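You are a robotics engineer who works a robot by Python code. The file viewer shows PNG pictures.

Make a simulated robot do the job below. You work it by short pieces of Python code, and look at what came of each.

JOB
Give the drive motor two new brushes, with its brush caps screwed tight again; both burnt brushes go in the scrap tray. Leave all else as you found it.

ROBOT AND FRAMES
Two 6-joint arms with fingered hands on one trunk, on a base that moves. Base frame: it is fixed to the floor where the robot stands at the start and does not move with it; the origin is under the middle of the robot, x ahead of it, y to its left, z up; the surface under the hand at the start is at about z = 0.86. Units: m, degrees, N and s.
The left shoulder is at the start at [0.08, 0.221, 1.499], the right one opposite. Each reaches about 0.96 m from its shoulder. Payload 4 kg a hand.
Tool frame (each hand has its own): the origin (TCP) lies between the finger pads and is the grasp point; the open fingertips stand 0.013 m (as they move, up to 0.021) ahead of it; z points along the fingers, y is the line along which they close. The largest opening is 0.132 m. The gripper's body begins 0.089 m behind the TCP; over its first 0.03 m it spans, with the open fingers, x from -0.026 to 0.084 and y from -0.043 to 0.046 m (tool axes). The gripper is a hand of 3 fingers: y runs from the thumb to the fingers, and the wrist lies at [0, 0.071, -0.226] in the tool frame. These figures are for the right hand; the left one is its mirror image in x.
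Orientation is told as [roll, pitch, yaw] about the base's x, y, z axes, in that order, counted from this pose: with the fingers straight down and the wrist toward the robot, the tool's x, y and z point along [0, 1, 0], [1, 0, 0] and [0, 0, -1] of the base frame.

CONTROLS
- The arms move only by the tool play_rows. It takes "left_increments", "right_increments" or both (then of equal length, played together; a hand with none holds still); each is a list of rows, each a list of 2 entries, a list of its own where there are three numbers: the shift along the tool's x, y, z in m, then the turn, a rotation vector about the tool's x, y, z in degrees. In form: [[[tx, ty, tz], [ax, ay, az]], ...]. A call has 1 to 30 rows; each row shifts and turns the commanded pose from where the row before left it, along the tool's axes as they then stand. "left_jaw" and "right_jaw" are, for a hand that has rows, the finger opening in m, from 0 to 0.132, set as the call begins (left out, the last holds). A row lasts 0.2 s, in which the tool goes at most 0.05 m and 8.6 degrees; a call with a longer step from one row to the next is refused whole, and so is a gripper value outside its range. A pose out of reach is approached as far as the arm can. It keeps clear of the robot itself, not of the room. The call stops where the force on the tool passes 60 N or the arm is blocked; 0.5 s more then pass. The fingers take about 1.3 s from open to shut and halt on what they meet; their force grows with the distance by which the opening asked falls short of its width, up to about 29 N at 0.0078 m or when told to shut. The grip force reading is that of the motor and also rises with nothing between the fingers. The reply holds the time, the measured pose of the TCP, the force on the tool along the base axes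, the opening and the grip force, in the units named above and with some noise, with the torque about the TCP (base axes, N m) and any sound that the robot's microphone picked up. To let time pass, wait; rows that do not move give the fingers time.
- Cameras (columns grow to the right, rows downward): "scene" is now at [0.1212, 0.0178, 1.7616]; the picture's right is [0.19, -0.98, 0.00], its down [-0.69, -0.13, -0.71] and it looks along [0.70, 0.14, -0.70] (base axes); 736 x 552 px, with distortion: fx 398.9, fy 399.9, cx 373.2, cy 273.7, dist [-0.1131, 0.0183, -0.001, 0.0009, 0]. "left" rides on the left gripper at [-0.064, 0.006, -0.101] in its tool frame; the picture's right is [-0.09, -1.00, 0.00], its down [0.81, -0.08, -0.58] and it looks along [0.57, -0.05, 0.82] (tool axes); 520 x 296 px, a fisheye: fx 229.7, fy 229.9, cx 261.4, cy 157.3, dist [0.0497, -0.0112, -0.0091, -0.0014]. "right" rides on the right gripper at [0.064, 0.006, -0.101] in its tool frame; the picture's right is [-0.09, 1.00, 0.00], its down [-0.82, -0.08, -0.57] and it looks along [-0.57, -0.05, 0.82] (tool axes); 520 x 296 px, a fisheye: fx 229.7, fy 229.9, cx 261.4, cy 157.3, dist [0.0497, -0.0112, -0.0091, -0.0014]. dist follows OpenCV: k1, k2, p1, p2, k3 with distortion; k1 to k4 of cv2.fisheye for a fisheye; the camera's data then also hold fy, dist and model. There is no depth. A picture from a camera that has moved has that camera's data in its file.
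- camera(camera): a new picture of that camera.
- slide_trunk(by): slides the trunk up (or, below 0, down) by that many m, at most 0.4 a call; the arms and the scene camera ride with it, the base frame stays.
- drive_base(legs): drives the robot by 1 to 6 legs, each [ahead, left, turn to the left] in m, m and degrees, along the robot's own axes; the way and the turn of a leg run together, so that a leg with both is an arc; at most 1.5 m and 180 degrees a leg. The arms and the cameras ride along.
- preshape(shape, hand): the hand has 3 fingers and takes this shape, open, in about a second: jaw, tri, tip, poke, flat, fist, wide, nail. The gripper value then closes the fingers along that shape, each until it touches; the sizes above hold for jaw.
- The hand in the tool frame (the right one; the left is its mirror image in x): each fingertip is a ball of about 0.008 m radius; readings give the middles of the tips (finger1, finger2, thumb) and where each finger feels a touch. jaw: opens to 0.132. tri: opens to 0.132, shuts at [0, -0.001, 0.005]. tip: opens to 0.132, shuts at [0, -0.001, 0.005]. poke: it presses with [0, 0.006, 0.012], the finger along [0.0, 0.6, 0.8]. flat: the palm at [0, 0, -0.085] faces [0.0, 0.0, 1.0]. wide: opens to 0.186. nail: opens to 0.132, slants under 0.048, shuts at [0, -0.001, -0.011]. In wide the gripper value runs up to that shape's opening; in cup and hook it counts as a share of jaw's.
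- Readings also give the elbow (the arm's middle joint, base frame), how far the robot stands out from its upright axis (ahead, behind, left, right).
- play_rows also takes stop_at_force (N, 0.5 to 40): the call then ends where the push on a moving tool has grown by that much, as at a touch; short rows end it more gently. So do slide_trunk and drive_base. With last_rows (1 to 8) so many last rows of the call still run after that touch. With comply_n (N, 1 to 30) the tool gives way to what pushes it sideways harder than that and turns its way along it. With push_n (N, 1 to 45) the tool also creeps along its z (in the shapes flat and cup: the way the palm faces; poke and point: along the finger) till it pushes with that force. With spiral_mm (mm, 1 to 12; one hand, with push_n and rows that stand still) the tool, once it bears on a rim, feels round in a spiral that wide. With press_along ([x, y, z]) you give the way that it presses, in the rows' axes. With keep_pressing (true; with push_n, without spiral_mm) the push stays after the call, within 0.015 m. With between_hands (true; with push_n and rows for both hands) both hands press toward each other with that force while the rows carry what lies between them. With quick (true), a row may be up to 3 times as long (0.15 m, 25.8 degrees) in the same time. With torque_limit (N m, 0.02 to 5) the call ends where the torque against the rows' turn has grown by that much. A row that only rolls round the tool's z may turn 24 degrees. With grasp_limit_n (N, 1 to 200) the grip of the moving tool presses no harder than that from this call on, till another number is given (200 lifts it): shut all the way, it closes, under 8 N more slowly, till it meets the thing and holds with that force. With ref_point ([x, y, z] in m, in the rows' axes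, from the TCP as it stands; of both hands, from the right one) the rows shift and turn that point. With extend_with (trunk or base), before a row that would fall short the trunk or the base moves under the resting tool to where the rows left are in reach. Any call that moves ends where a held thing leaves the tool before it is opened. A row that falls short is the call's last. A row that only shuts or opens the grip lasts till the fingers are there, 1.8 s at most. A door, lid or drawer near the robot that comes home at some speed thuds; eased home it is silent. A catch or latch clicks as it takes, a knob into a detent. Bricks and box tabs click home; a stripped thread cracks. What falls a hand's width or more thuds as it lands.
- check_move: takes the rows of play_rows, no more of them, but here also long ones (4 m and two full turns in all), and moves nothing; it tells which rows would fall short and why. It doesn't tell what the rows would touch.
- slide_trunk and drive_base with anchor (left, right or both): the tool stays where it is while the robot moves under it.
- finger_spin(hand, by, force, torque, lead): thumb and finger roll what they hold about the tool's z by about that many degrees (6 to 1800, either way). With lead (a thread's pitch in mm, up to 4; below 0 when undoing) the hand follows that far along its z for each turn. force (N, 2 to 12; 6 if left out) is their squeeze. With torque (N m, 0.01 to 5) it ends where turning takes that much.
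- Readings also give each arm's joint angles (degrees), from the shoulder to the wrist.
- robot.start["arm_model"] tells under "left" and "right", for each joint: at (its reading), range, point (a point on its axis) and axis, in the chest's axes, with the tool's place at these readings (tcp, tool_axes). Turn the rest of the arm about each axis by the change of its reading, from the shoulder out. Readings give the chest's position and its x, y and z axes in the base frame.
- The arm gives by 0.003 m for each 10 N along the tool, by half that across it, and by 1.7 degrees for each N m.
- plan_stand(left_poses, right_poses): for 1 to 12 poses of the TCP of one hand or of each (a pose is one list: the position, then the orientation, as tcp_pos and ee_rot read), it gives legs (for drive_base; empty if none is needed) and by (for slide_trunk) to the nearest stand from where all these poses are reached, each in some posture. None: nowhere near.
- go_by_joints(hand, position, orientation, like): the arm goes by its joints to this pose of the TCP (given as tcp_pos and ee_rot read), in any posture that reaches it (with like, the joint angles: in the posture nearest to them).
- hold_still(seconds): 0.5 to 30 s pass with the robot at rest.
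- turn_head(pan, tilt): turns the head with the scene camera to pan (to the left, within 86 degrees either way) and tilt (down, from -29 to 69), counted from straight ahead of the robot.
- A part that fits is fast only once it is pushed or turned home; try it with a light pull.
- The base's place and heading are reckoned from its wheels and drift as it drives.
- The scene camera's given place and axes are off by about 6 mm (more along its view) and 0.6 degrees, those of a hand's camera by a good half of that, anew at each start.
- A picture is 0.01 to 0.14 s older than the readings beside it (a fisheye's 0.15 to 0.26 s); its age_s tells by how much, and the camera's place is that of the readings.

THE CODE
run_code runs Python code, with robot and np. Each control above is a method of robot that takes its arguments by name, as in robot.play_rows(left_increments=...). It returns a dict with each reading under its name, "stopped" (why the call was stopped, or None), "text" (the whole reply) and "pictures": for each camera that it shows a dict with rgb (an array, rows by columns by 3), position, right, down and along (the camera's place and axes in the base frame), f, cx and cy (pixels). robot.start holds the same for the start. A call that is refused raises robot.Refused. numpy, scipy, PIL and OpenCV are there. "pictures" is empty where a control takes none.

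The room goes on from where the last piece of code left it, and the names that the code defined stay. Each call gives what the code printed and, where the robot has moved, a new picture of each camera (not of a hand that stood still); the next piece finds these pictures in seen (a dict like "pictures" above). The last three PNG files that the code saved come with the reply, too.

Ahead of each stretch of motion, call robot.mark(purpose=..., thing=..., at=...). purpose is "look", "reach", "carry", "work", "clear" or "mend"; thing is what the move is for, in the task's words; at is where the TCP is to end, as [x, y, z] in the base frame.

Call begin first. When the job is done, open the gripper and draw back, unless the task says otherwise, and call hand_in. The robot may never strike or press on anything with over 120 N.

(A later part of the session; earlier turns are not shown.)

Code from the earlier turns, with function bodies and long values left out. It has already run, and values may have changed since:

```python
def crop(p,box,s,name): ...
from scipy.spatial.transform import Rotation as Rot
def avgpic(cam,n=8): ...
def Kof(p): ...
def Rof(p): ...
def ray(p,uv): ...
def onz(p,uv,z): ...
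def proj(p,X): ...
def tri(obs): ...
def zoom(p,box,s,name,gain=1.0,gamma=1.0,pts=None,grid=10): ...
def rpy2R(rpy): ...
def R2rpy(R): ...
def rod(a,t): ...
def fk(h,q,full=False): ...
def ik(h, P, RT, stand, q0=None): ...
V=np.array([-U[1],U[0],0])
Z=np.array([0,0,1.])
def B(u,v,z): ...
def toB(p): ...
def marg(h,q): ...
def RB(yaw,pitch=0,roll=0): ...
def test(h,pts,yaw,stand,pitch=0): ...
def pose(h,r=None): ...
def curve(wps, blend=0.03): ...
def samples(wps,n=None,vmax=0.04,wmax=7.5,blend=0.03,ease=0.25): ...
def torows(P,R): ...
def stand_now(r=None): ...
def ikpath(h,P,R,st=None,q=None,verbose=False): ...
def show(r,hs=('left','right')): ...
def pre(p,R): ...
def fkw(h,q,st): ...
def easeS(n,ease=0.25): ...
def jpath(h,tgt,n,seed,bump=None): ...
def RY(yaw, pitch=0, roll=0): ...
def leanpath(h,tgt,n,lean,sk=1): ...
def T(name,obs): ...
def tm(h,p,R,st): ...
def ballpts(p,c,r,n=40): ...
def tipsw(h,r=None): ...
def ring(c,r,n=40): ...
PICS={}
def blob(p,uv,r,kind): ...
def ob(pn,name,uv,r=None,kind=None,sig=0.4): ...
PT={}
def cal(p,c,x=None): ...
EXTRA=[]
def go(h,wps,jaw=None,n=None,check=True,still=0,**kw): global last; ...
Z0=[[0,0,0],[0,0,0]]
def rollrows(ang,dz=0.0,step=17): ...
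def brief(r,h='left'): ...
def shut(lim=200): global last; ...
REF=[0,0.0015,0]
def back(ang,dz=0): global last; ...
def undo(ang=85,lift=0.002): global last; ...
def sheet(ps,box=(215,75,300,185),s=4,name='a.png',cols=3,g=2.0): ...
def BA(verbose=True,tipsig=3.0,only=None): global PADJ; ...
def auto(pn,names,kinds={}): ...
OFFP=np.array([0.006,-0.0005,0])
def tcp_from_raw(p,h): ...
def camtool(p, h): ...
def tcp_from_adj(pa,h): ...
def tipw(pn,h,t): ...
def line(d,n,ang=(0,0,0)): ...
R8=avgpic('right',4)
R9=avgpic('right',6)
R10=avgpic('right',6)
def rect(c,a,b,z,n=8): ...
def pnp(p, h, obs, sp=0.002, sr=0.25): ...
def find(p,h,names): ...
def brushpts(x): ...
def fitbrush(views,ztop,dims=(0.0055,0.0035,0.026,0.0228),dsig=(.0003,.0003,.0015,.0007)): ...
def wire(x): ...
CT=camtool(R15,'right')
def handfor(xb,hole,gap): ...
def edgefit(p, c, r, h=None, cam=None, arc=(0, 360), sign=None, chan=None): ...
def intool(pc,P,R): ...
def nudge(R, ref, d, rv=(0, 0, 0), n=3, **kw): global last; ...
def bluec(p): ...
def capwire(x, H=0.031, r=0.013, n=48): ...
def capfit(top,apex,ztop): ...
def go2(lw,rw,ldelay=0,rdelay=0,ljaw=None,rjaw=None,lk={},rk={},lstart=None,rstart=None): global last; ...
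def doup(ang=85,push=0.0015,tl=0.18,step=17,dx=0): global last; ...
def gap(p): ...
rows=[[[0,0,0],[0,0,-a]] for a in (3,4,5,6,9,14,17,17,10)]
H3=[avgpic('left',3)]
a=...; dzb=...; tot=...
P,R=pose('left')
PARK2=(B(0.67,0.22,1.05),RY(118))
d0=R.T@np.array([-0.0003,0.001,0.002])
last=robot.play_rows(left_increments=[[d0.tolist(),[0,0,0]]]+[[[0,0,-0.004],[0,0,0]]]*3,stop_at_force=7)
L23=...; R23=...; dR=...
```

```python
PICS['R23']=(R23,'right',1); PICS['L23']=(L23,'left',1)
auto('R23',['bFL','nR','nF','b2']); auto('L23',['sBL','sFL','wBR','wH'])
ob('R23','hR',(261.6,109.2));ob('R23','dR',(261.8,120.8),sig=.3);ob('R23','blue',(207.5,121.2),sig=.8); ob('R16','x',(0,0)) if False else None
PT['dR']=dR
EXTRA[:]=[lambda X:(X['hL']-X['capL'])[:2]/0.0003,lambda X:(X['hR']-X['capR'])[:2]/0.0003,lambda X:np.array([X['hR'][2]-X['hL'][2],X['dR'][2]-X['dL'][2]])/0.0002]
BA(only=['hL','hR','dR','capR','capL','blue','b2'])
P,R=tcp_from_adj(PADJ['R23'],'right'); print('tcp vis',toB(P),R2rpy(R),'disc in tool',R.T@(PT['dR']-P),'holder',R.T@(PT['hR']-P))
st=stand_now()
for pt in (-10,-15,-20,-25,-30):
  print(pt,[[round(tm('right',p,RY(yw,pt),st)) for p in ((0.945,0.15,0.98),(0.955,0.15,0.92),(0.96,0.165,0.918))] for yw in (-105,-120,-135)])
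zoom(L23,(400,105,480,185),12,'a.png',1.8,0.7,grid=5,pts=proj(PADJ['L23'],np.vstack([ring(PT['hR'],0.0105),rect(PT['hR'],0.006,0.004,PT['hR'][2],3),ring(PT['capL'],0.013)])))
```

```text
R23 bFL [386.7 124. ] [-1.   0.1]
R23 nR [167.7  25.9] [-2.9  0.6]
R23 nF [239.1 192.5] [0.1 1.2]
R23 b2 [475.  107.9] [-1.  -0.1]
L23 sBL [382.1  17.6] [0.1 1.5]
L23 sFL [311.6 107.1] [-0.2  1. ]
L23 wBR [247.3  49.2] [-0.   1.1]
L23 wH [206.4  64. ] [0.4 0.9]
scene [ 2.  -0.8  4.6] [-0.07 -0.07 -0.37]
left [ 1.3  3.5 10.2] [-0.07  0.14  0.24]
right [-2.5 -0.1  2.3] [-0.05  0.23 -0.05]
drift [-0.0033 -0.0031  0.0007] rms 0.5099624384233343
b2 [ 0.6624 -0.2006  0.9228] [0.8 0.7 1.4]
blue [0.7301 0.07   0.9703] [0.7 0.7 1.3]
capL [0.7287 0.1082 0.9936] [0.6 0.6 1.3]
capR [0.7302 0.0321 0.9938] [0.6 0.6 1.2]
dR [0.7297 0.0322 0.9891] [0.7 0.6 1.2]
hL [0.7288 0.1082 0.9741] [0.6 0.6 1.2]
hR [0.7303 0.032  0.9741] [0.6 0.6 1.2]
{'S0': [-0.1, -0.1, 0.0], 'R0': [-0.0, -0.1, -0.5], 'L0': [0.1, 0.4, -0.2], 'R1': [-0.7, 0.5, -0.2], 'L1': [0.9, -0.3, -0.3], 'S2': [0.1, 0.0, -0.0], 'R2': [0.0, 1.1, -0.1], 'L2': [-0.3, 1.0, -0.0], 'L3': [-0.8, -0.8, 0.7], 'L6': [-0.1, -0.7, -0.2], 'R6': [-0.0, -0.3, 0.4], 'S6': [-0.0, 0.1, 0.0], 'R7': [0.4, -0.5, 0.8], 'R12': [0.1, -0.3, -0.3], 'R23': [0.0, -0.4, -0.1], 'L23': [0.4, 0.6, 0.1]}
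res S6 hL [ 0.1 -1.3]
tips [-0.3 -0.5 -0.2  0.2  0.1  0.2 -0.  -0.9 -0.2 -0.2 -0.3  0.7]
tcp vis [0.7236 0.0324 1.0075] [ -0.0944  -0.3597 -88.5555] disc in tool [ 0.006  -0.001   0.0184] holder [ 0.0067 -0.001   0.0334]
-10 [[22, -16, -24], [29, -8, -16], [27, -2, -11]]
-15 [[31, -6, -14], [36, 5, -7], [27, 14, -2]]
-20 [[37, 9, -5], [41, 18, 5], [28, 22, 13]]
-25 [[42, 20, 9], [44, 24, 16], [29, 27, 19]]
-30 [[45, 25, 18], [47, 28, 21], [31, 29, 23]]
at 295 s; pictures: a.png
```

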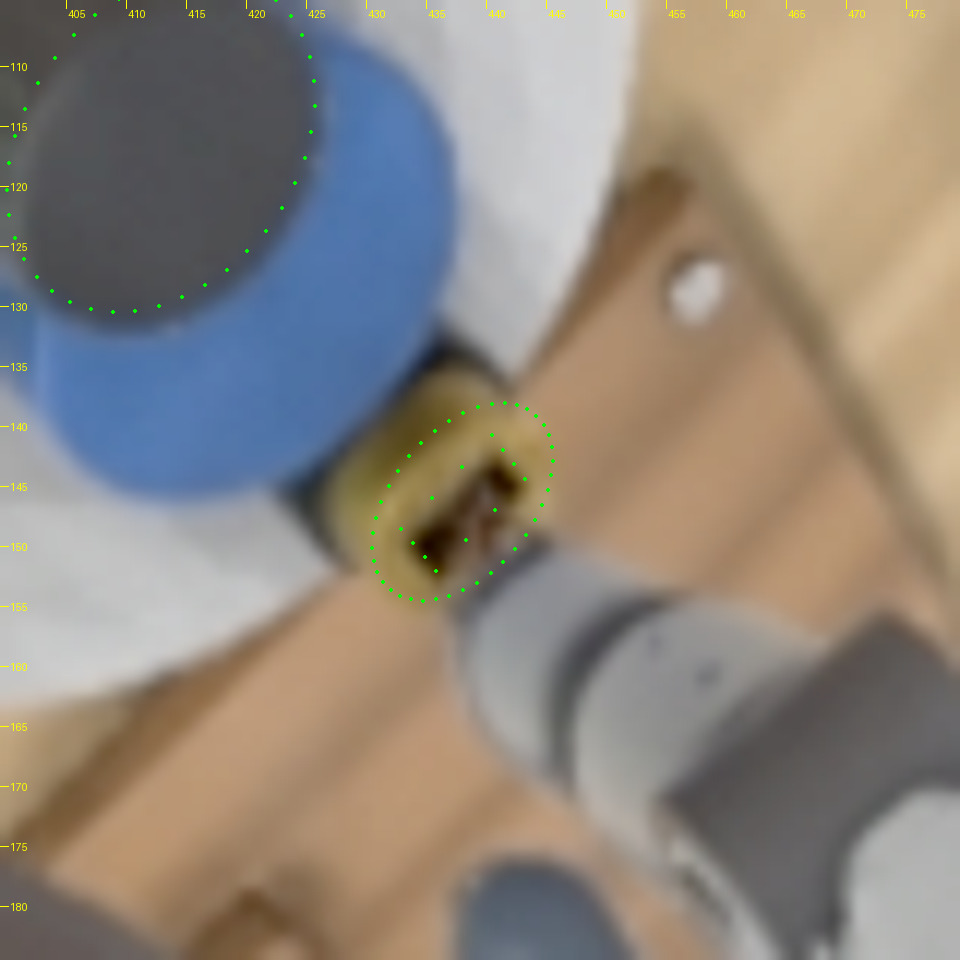

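```python
robot.mark(purpose='reach',thing='burnt brush',at=(pose('right')[0]-Z*0.018).tolist())
last=robot.play_rows(right_increments=line([-0.0003,-0.0006,0.018],4),stop_at_force=4); brief(last,'right')
R24=avgpic('right',6)
sheet([R8,R24],(210,85,330,185),7)
for p,uv in ((R8,(264.5,137)),(R9,(264,139)),(R10,(264.5,139))):
    d=ray(CT,uv); print(CT['position']+d*(0.0003-CT['position'][2])/d[2])
```

```text
t 296.5 None [0.7242 0.0318 0.989 ] yaw -100.0 F [0.3, 0.3, 0.2] M [0.0, 0.01, 0.01] open 0.0168 g 0.2 tips [ 0.0164  0.0051  0.0163  0.0051 -0.0176  0.0042] []
[0.0058 0.0003 0.0003]
[ 0.0046 -0.0001  0.0003]
[0.0046 0.0002 0.0003]
at 296 s; pictures: scene, right, a.png
```

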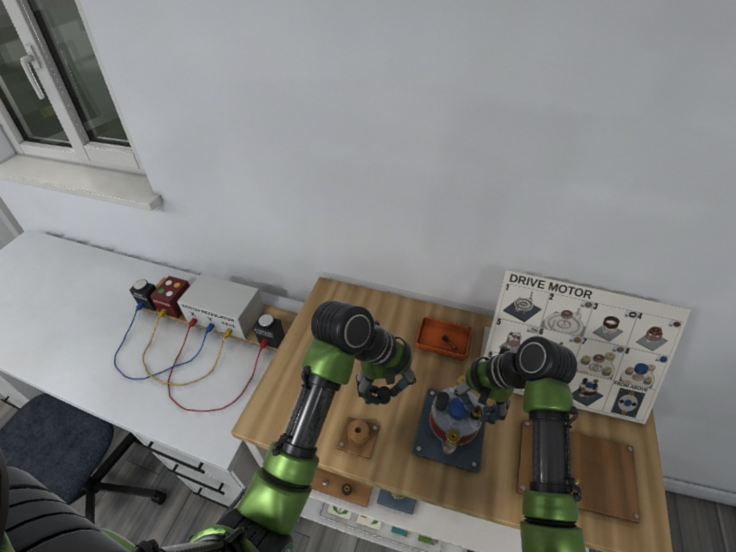

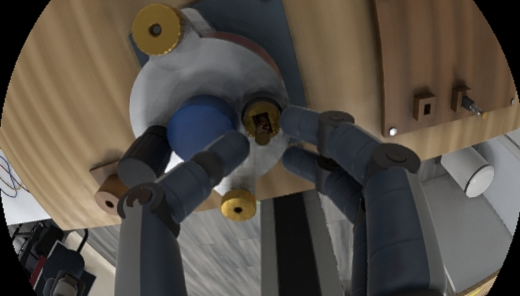

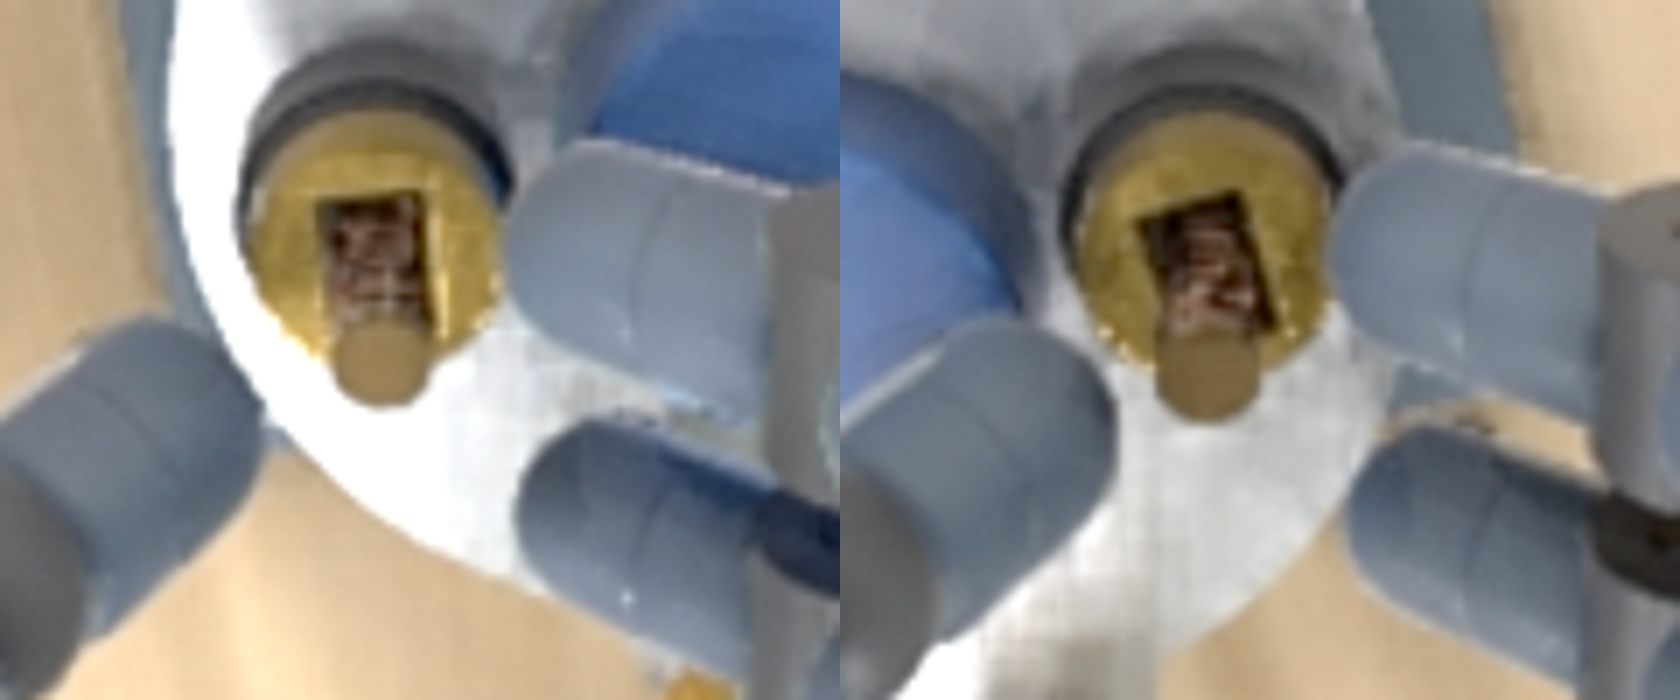

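```python
last=robot.play_rows(right_increments=[[[-0.0014,-0.0007,0],[0,0,0]]]); brief(last,'right')
R25=avgpic('right',3)
last=robot.play_rows(right_increments=[Z0]*2,right_jaw=0.0,grasp_limit_n=11); brief(last,'right'); print(last['right_fingertips'],last.get('right_touch'))
R26=avgpic('right',3)
tc=last.get('right_touch')
if tc and tc[0] and tc[2]:
    robot.mark(purpose='carry',thing='burnt brush',at=(pose('right')[0]+[0,0,0.055]).tolist())
    last=robot.play_rows(right_increments=line([0,0,-0.055],12),stop_at_force=6); brief(last,'right'); print(last['right_fingertips'],last.get('right_touch'))
R27=avgpic('right',5); L27=avgpic('left',8)
sheet([R25,R26,R27],(225,70,305,180),6)
```

```text
t 297.0 None [0.7232 0.0326 0.9896] yaw -100.1 F [0.0, 0.1, -0.7] M [0.0, 0.02, 0.02] open 0.0168 g 0.1 tips [ 0.0164  0.0051  0.0163  0.0051 -0.0176  0.0042] []
t 298.8 None [0.7231 0.0321 0.9899] yaw -100.1 F [0.17, -0.41, 0.19] M [0.0, 0.02, -0.01] open 0.0003 g 4.7 tips [ 0.0077  0.0059  0.0041  0.0039 -0.0089  0.0029] []
[[0.012, 0.0077, 0.0059], [-0.0116, 0.0041, 0.0039], [0.0007, -0.0089, 0.0029]] [[0.0089, 0.0031, 0.0058], None, [0.0061, -0.0034, 0.0032]]
t 300.5 stopped in row 6 (right hand): the held thing left the tool; the commanded pose is now the measured one [0.7233 0.0342 1.0054] yaw -100.0 F [-0.5, -1.3, -0.5] M [-0.02, -0.02, -0.01] open 0.0 g 10.6 tips [ 0.0025  0.0041  0.0041  0.0039 -0.005   0.0027] []
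[[0.0118, 0.0025, 0.0041], [-0.0116, 0.0041, 0.0039], [-0.0007, -0.005, 0.0027]] None
at 300 s; pictures: scene, right, a.png
```

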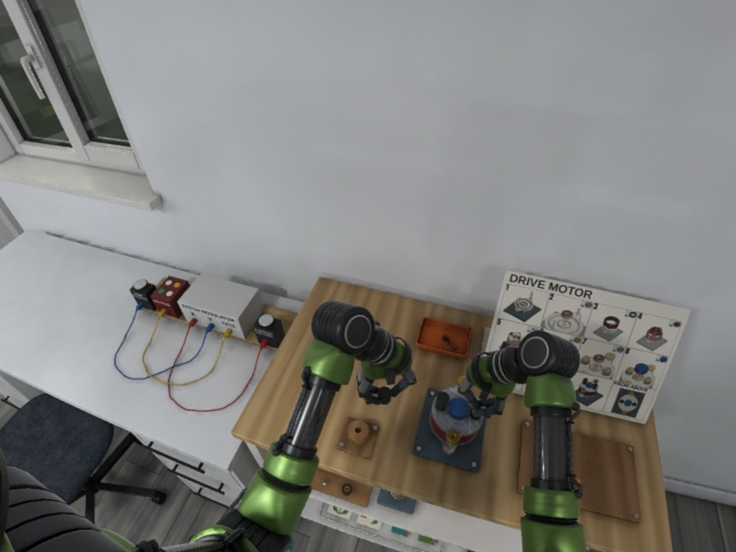

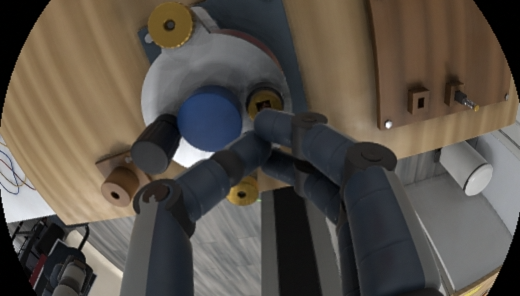

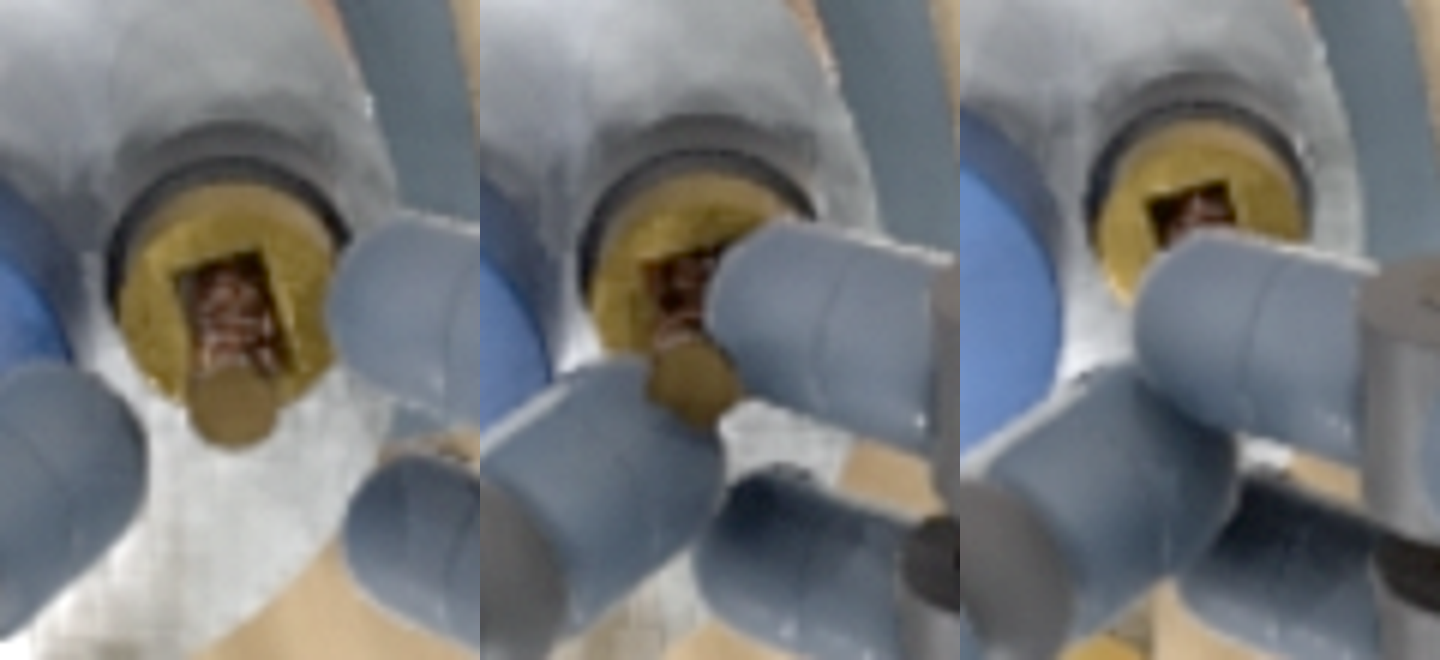

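```python
robot.mark(purpose='mend',thing='burnt brush',at=(pose('right')[0]-Z*0.016).tolist())
last=robot.play_rows(right_increments=[Z0],right_jaw=0.016); brief(last,'right')
R28=avgpic('right',8)
o=find(R28,'right',['bFL','nF','b2'])
pc=pnp(R28,'right',o)
zoom(R28,(225,80,305,150),12,'a.png',1.8,0.7,grid=5,pts=np.vstack([proj(pc,ring(PT['hR'],0.0105)),proj(pc,ring(PT['dR'],0.004,20))]))
```

```text
t 301.4 None [0.7232 0.0341 1.0052] yaw -100.1 F [-0.1, -0.02, -0.14] M [0.02, 0.0, -0.04] open 0.0153 g 0.1 tips [ 0.0158  0.0052  0.0148  0.0046 -0.0169  0.0043] []
bFL [388.  124.6] [0.4 0. ]; nF [240.8 194.7] [0.9 0.3]; b2 [476.2 108.3] [ 0.3 -0.1]; 
pnp shift [ 0.2  0.5 -0. ] [-0.02 -0.01 -0.06] res [ 0.1 -0.  -0.1 -0.1 -0.   0.1]
at 301 s; pictures: scene, right, a.png
```

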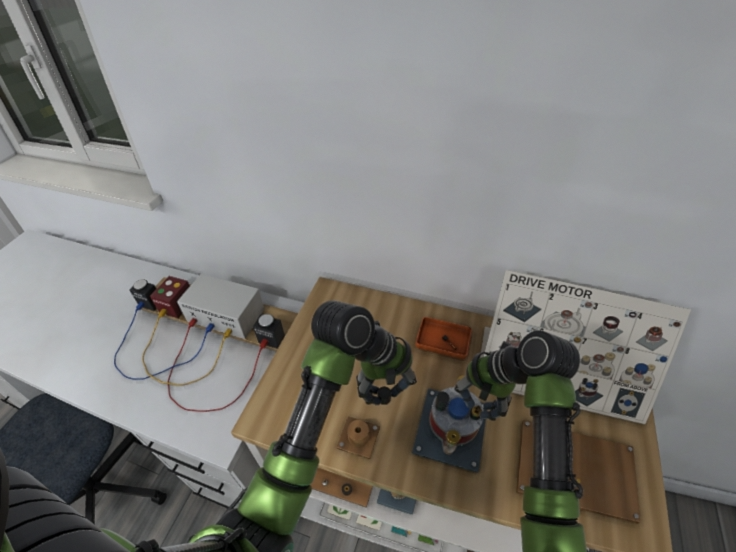

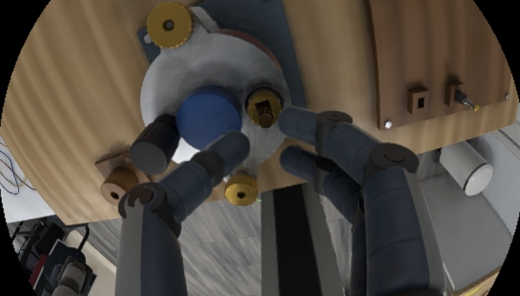

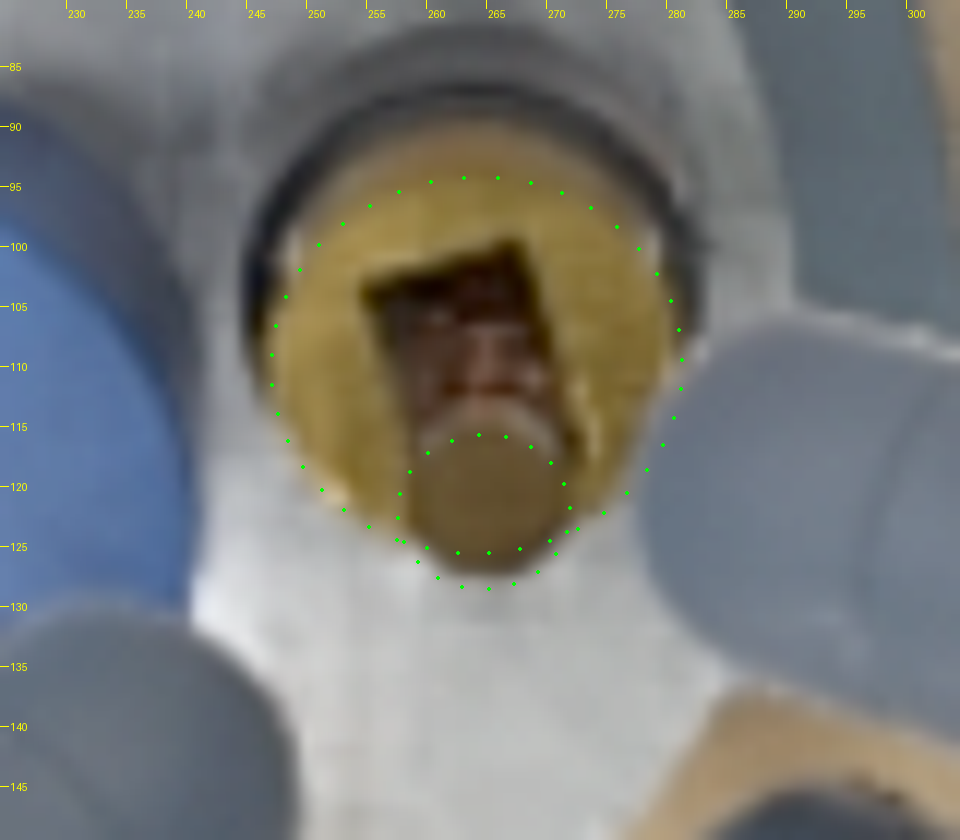

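```python
pc=pnp(R28,'right',o+[(PT['hR'],(264,109.7),.3)])
P,R=tcp_from_adj(pc,'right'); print(toB(P),R.T@(PT['hR']-P))
LEAN=Rot.from_rotvec([-5.3,3.4,0],degrees=True).as_matrix()
CP=np.array([0.0053,-0.0002,0.0044]); Rt=RY(-100)@LEAN; tg=PT['hR']+Z*0.0094-Rt@CP
Pn,Rn_=samples([(P,R),(tg,Rt)],n=5)
last=robot.play_rows(right_increments=torows(Pn,Rn_),stop_at_force=3); brief(last,'right')
R29=avgpic('right',8)
o=find(R29,'right',['bFL','nF','b2']); pc=pnp(R29,'right',o)
zoom(R29,(225,85,305,165),11,'a.png',1.8,0.7,grid=5,pts=np.vstack([proj(pc,ring(PT['hR'],0.0105)),proj(pc,ring(PT['dR'],0.004,20))]))
```

```text
pnp shift [-0.5  0.5 -0. ] [-0.01 -0.09  0.01] res [ 0.  -0.2 -0.6 -0.5  0.1 -0.   0.1  0.3]
[0.7234 0.034  1.0052] [0.0072 0.0006 0.0311]
t 303.0 None [0.7249 0.0344 0.9887] yaw -100.2 F [0.7, -0.1, 0.6] M [0.0, 0.01, -0.02] open 0.0154 g 0.0 tips [ 0.0158  0.0052  0.0148  0.0046 -0.0169  0.0043] []
bFL [382.4 134.5] [-0.8  0.2]; nF [236.2 219.1] [-0.9  0.9]; b2 [470.8 112.1] [-0.3  0.7]; 
pnp shift [ 0.5 -0.6 -0.4] [-0.05  0.07  0.05] res [ 0.5  0.6 -0.2 -0.3 -0.3 -0.4]
at 303 s; pictures: scene, right, a.png
```

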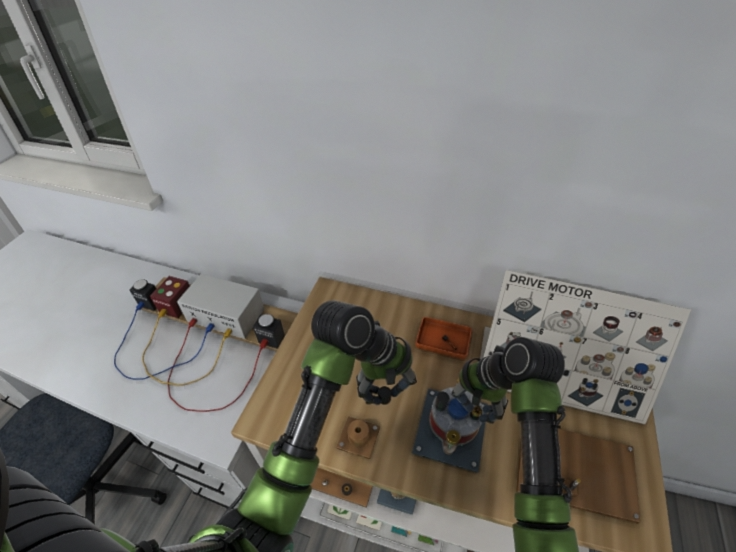

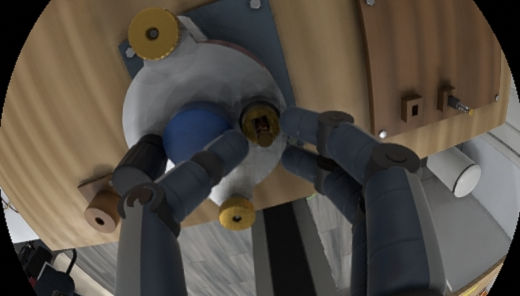

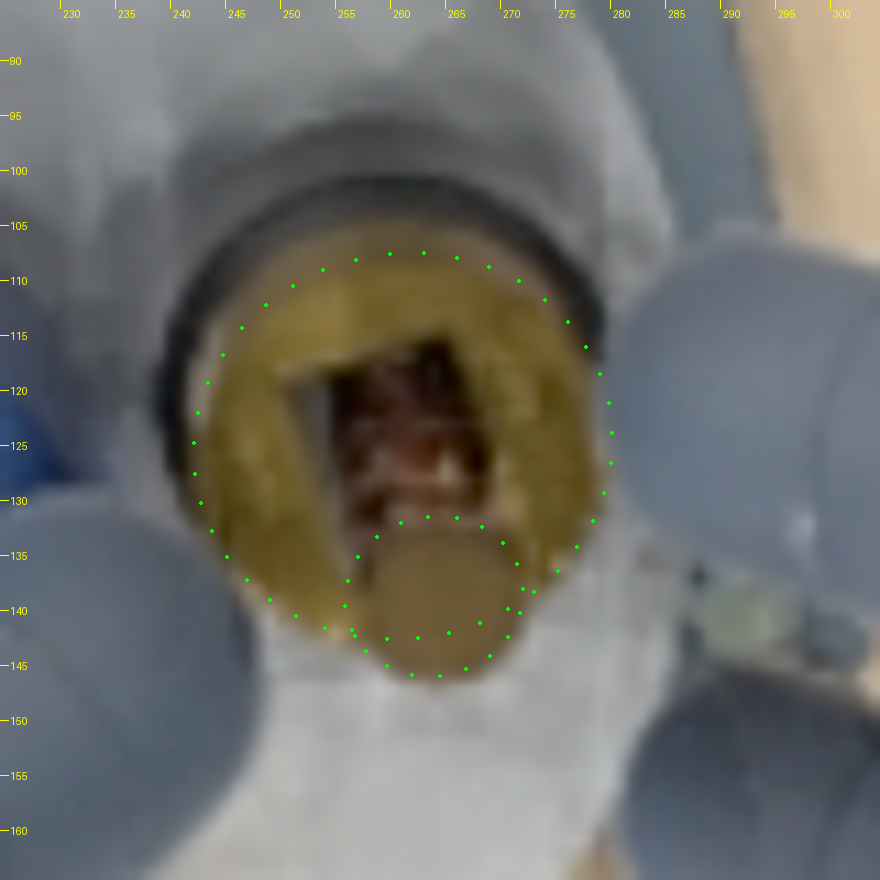

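```python
pc=pnp(R29,'right',o+[(PT['hR'],(260.6,126.2),.3)])
P,R=tcp_from_adj(pc,'right'); print('axis at pinch height in tool',R.T@(PT['hR']+Z*0.0094-P))
last=robot.play_rows(right_increments=[Z0],right_jaw=0.0,grasp_limit_n=5); brief(last,'right'); print(last['right_fingertips'],last.get('right_touch'))
R30=avgpic('right',2)
zoom(R30,(225,85,305,165),11,'a.png',1.8,0.7,grid=5)
```

```text
pnp shift [ 0.9 -1.1 -0.3] [ 0.02  0.1  -0.03] res [ 0.3  0.8 -0.5 -0.  -0.3 -0.5  0.2 -0.1]
axis at pinch height in tool [ 0.0056 -0.0008  0.0044]
t 304.2 None [0.7252 0.0343 0.9895] yaw -100.1 F [-0.11, 0.67, -0.05] M [0.01, -0.04, 0.02] open 0.0002 g 5.2 tips [ 0.007   0.0046  0.0042  0.0036 -0.0099  0.0036] []
[[0.0123, 0.007, 0.0046], [-0.0122, 0.0042, 0.0036], [0.0004, -0.0099, 0.0036]] [[0.0072, 0.0032, 0.005], None, [0.0039, -0.0068, 0.0103]]
at 304 s; pictures: scene, right, a.png
```

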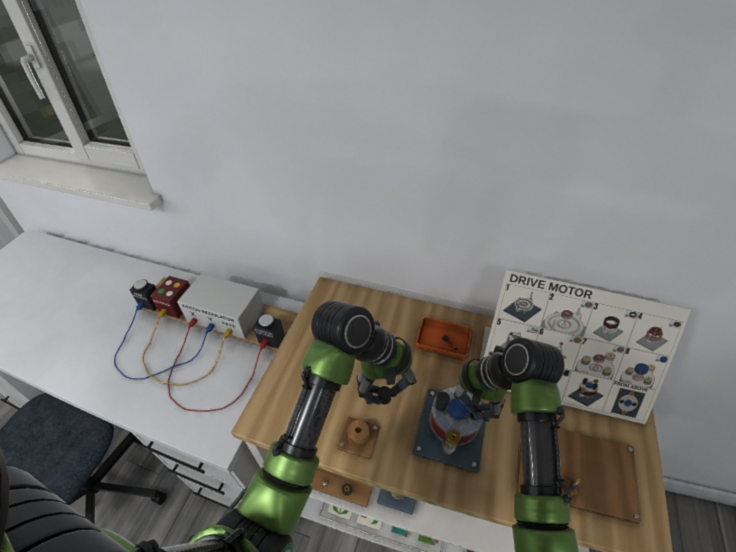

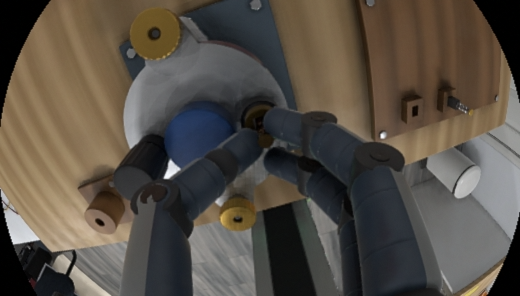

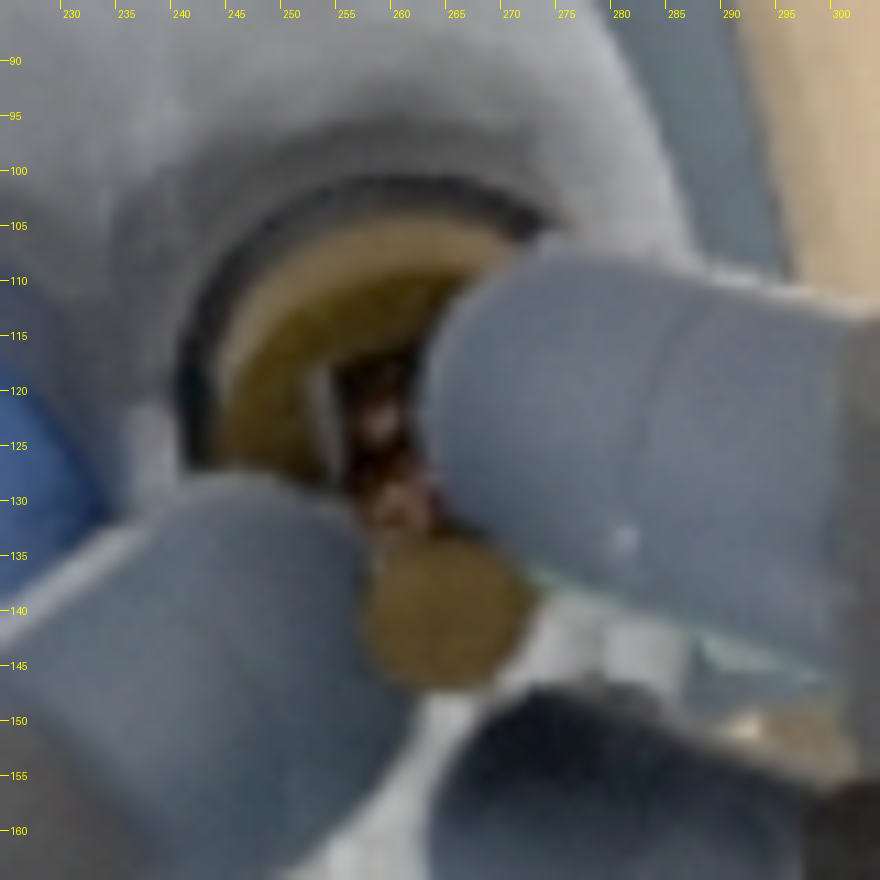

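```python
robot.mark(purpose='carry',thing='burnt brush',at=(pose('right')[0]+[0,0,0.055]).tolist())
up=R.T@Z
last=robot.play_rows(right_increments=line(up*0.02,5),stop_at_force=6); brief(last,'right'); print(last['right_fingertips'],last.get('right_touch'))
R31=avgpic('right',2)
zoom(R31,(225,85,305,165),11,'a.png',1.8,0.7,grid=5)
```

```text
t 305.7 None [0.7244 0.0339 1.0081] yaw -100.2 F [0.2, 0.0, -0.3] M [-0.02, -0.03, 0.0] open 0.0 g 5.1 tips [ 0.0037  0.0034  0.0042  0.0036 -0.0059  0.003 ] []
[[0.012, 0.0037, 0.0034], [-0.0122, 0.0042, 0.0036], [-0.0013, -0.0059, 0.003]] None
at 306 s; pictures: scene, right, a.png
```

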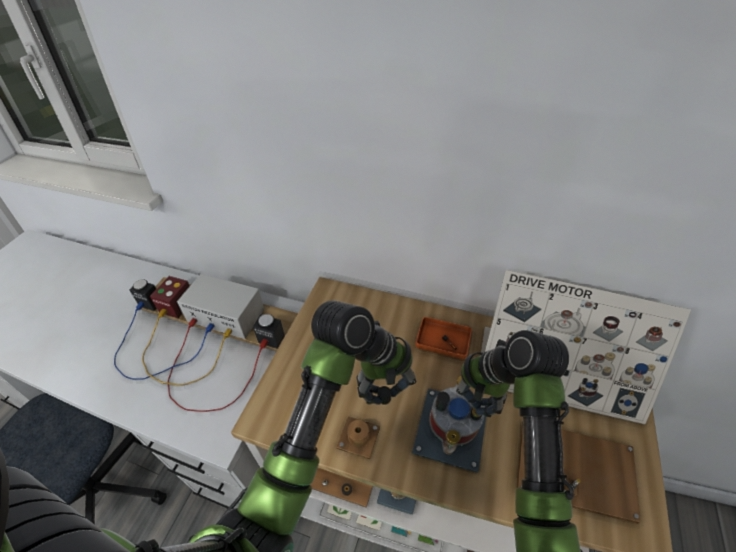

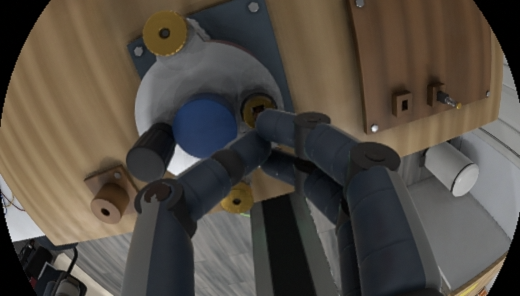

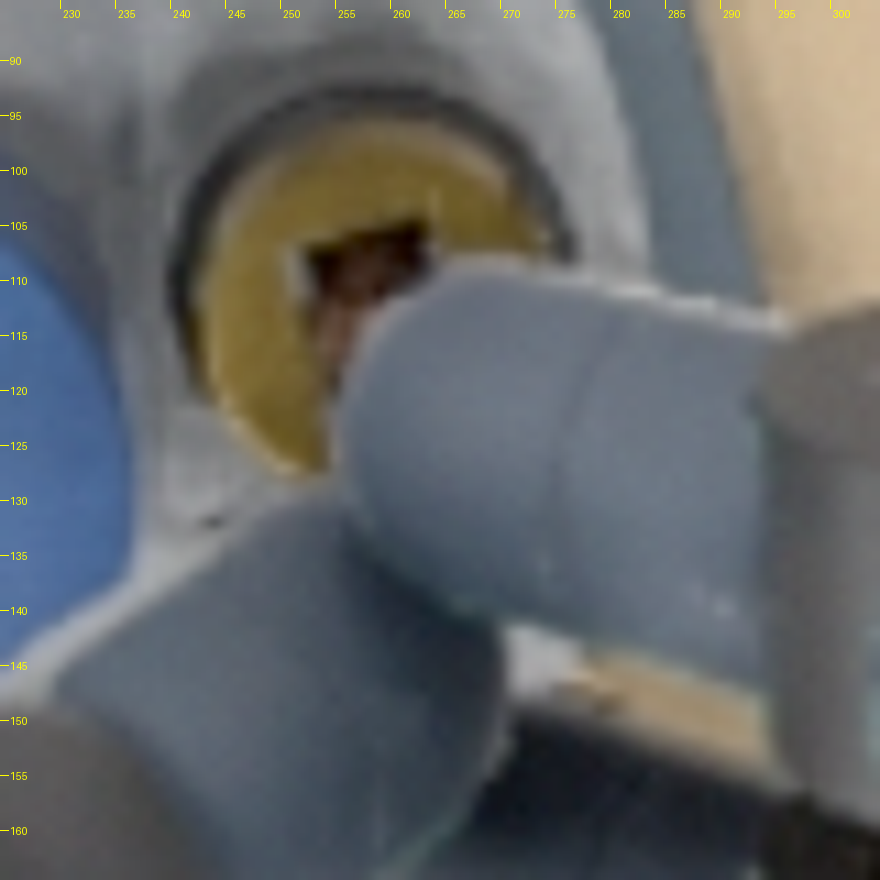

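```python
import io,contextlib
def vis(p,extra=[],names=('bFL','nF','b2','sBR','sBL','bBL','wH')):
    with contextlib.redirect_stdout(io.StringIO()):
        o=find(p,'right',names); pc0=cal(p,'right'); o=[x for x in o if np.linalg.norm(proj(pc0,x[0])[0]-x[1])<4]
        pc=pnp(p,'right',o+extra)
    P,R=tcp_from_adj(pc,'right'); return P,R,pc,len(o)
def goldnut(p):
    pc=cal(p,'right'); uv=proj(pc,PT['nR'])[0]
    return [(PT['nR'],blob(p,blob(p,uv,4.5,'dark'),4.5,'dark'),0.5)] if uv[1]>8 else []
for nm,p,h,uv in [('R8',R8,'hL',(263.9,122.5)),('R9',R9,'hL',None),('R10',R10,'hL',(262,91)),('R23',R23,'hR',(261.6,109.2)),('R24',R24,'hR',(262.4,122.5)),('R25',R25,'hR',(263.5,123.3)),('R26',R26,'hR',None),('R27',R27,'hR',(264,109.7)),('R28',R28,'hR',(264,109.7)),('R29',R29,'hR',(260.6,126.2)),('R30',R30,'hR',None),('R31',R31,'hR',(258.7,112.8))]:
    P,R,pc,n=vis(p,([(PT[h],uv,.4)] if uv else [])+goldnut(p),('bFL','nF','b2','sBR','sBL','bBL') if h=='hR' else ('bFL','sBL','bBL','wH','wBR'))
    c=P+R@np.array([0.006,0,0.0044]); print(nm,n,'pinch point rel holder (u,v,z) mm',(toB(c-PT[h])*1000).round(1),'raw',(toB(tcp_from_raw(p,'right')[0]+R@np.array([0.006,0,0.0044])-PT[h])*1000).round(1),R2rpy(R).round(1))
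sheet([R9,R10,R26,R30],(240,105,295,165),8,cols=4,g=2.2)
```

```text
R8 4 pinch point rel holder (u,v,z) mm [ 0.7  0.1 13.1] raw [-0.2  0.4 13.6] [  0.   -0.1 -78.7]
R9 4 pinch point rel holder (u,v,z) mm [-0.1 -0.2 11.4] raw [-0.1  0.4 13.5] [  0.1  -0.  -78.7]
R10 4 pinch point rel holder (u,v,z) mm [-0.4 -0.6 65.3] raw [ 0.7 -0.5 66.1] [  0.3   0.  -78.7]
R23 4 pinch point rel holder (u,v,z) mm [-0.7 -0.5 29. ] raw [-0.7 -0.2 29.1] [  0.1  -0.5 -88.6]
R24 3 pinch point rel holder (u,v,z) mm [-0.4 -0.5 11.1] raw [-1.  -0.4 10.7] [ -0.1  -0.4 -88.5]
R25 3 pinch point rel holder (u,v,z) mm [-0.7  0.4 10.3] raw [-1.9  1.  10. ] [ -0.1  -0.4 -88.5]
R26 3 pinch point rel holder (u,v,z) mm [-1.7  0.4 10.7] raw [-2.   0.5 10.3] [ -0.   -0.5 -88.5]
R27 4 pinch point rel holder (u,v,z) mm [-0.8  1.1 27.2] raw [-0.6  0.5 27.1] [  0.   -0.4 -88.6]
R28 4 pinch point rel holder (u,v,z) mm [-1.   1.1 26.6] raw [-0.8  0.4 26.8] [  0.1  -0.5 -88.6]
R29 4 pinch point rel holder (u,v,z) mm [ 0.2 -0.6  9.6] raw [-0.3  0.3  9.7] [  3.6  -5.3 -88.8]
R30 4 pinch point rel holder (u,v,z) mm [1.  0.3 9.6] raw [ 0.8 -0.4 10.1] [  3.6  -5.4 -88.8]
R31 5 pinch point rel holder (u,v,z) mm [ 0.5 -0.4 30.2] raw [ 0.8 -0.2 31.4] [  3.8  -5.3 -88.8]
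at 306 s; pictures: a.png
```

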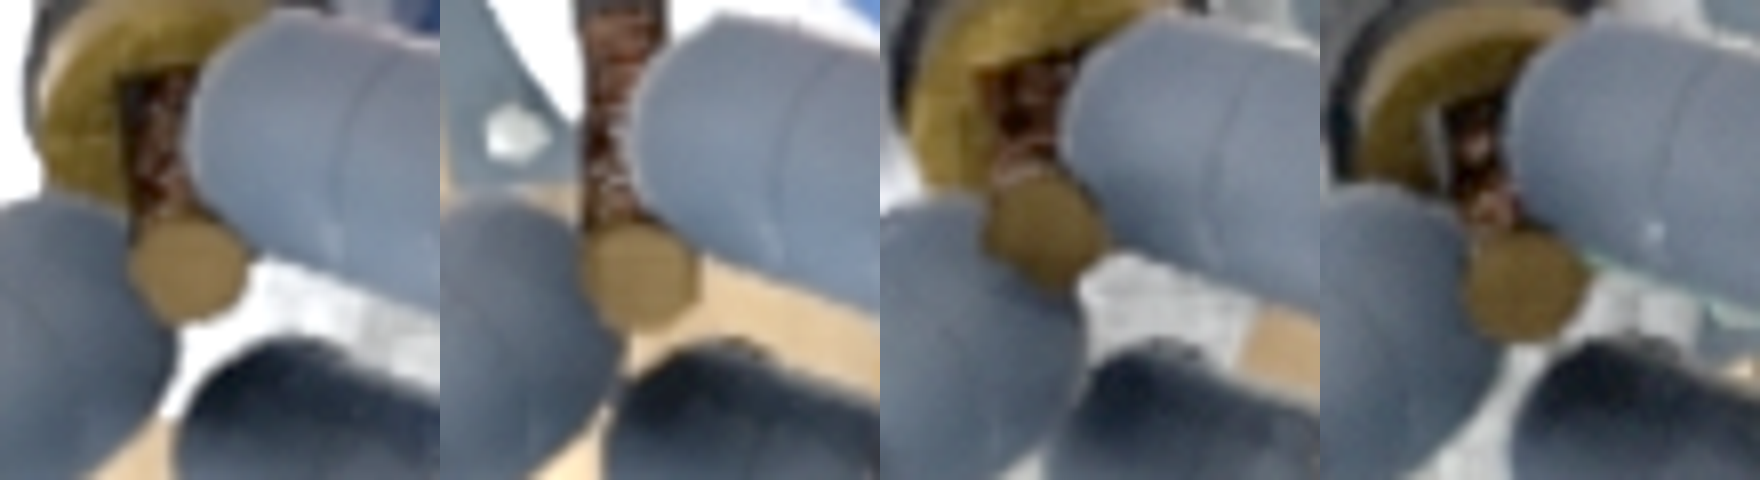

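```python
robot.mark(purpose='mend',thing='burnt brush',at=(pose('right')[0]-Z*0.018).tolist())
P,R,pc,n=vis(R31,[(PT['hR'],(258.7,112.8),.4)]+goldnut(R31),('bFL','nF','b2','sBR','sBL','bBL'))
CP=np.array([0.006,0,0.0044]); Rt=RY(-90)@Rot.from_rotvec([-2.6,1.7,0],degrees=True).as_matrix(); tg=PT['hR']+Z*0.0118-Rt@CP
Pn,Rn_=samples([(P,R),(tg,Rt)],n=5)
last=robot.play_rows(right_increments=[Z0]*2+torows(Pn,Rn_)+[Z0]*2,right_jaw=0.013,stop_at_force=3); brief(last,'right')
R32=avgpic('right',8)
P,R,pc,n=vis(R32,goldnut(R32),('bFL','nF','b2','sBR','sBL','bBL')); print(n,(toB(P+R@CP-PT['hR'])*1000).round(1),proj(pc,PT['hR']))
zoom(R32,(225,85,305,165),11,'a.png',1.8,0.7,grid=5,pts=np.vstack([proj(pc,ring(PT['hR'],0.0105)),proj(pc,ring(PT['dR'],0.004,20))]))
zoom(R8,(225,85,305,165),11,'b.png',1.8,0.7,grid=5)
```

```text
t 308.3 None [0.7248 0.0326 0.9907] yaw -89.9 F [0.07, -0.1, -0.06] M [-0.03, 0.0, 0.03] open 0.0133 g 0.1 tips [ 0.0137  0.0047  0.0139  0.0048 -0.0163  0.0041] []
4 [-0.5  0.2 11.5] [[262.9024 122.331 ]]
at 308 s; pictures: scene, right, a.png, b.png
```

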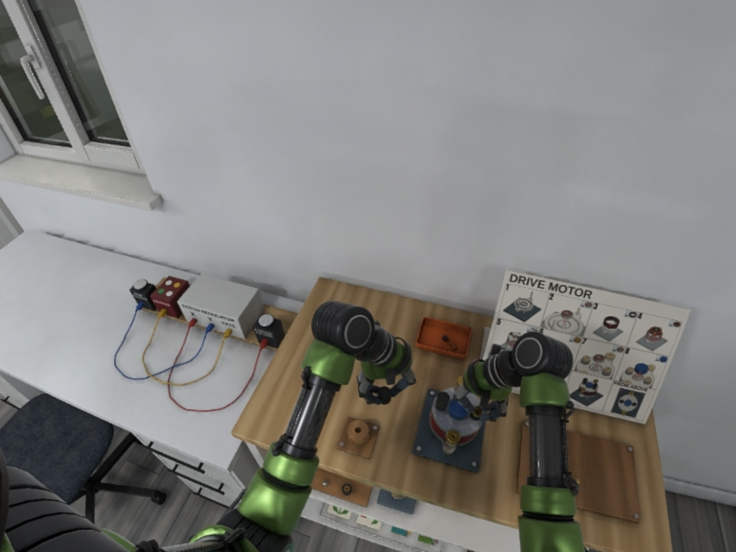

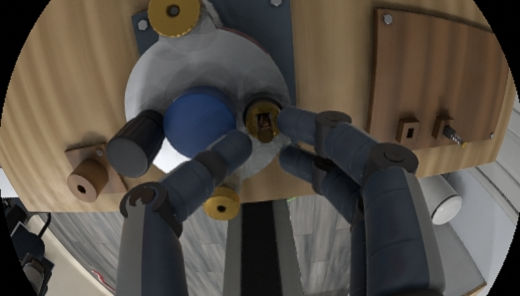

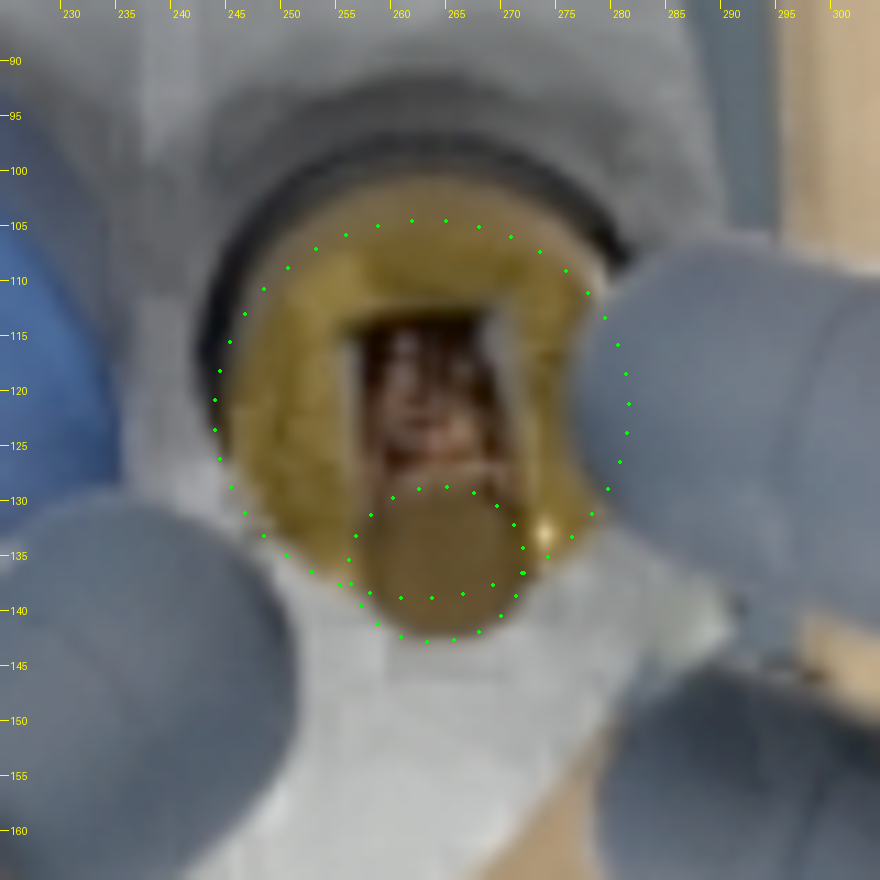

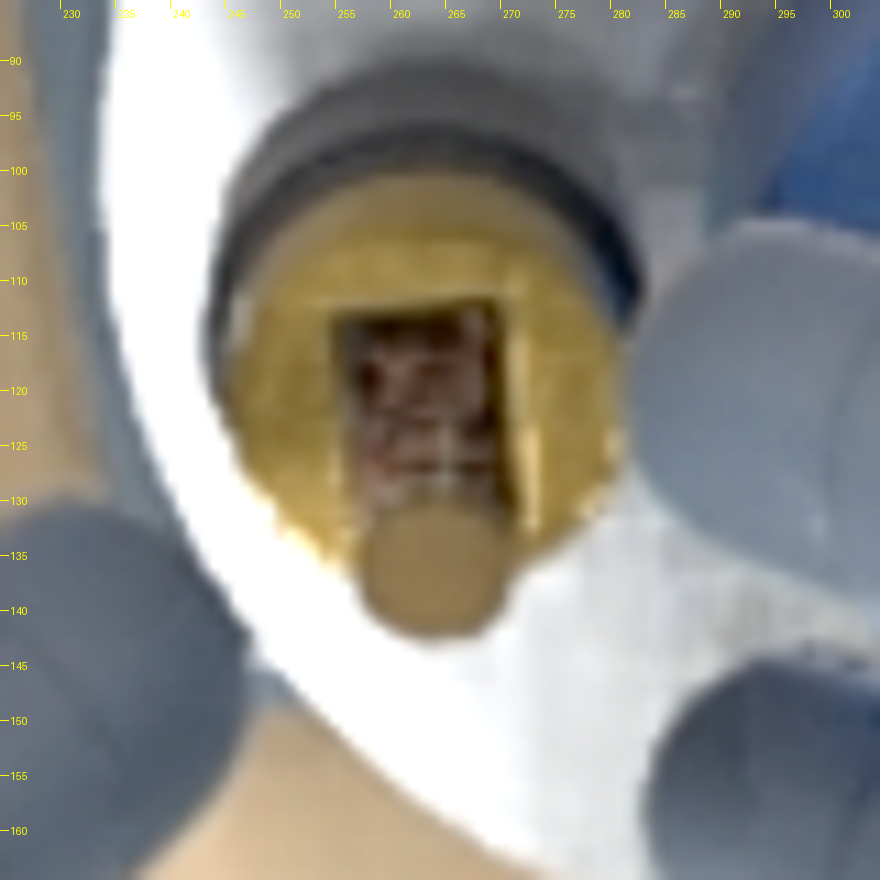

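```python
last=robot.play_rows(right_increments=[Z0],right_jaw=0.0,grasp_limit_n=7); brief(last,'right'); print(last['right_fingertips'],last.get('right_touch'))
R33=avgpic('right',2)
sheet([R9,R33],(240,105,295,165),12,cols=4,g=2.2)
```

```text
t 309.6 None [0.725  0.0325 0.9907] yaw -89.9 F [0.26, -0.07, -0.02] M [0.01, 0.0, 0.0] open 0.0003 g 7.0 tips [ 0.0088  0.0056  0.0032  0.0028 -0.008   0.0027] []
[[0.0125, 0.0088, 0.0056], [-0.0119, 0.0032, 0.0028], [0.0, -0.008, 0.0027]] [[0.0082, 0.0047, 0.0054], None, [0.0031, -0.0021, 0.0039]]
at 310 s; pictures: scene, right, a.png
```

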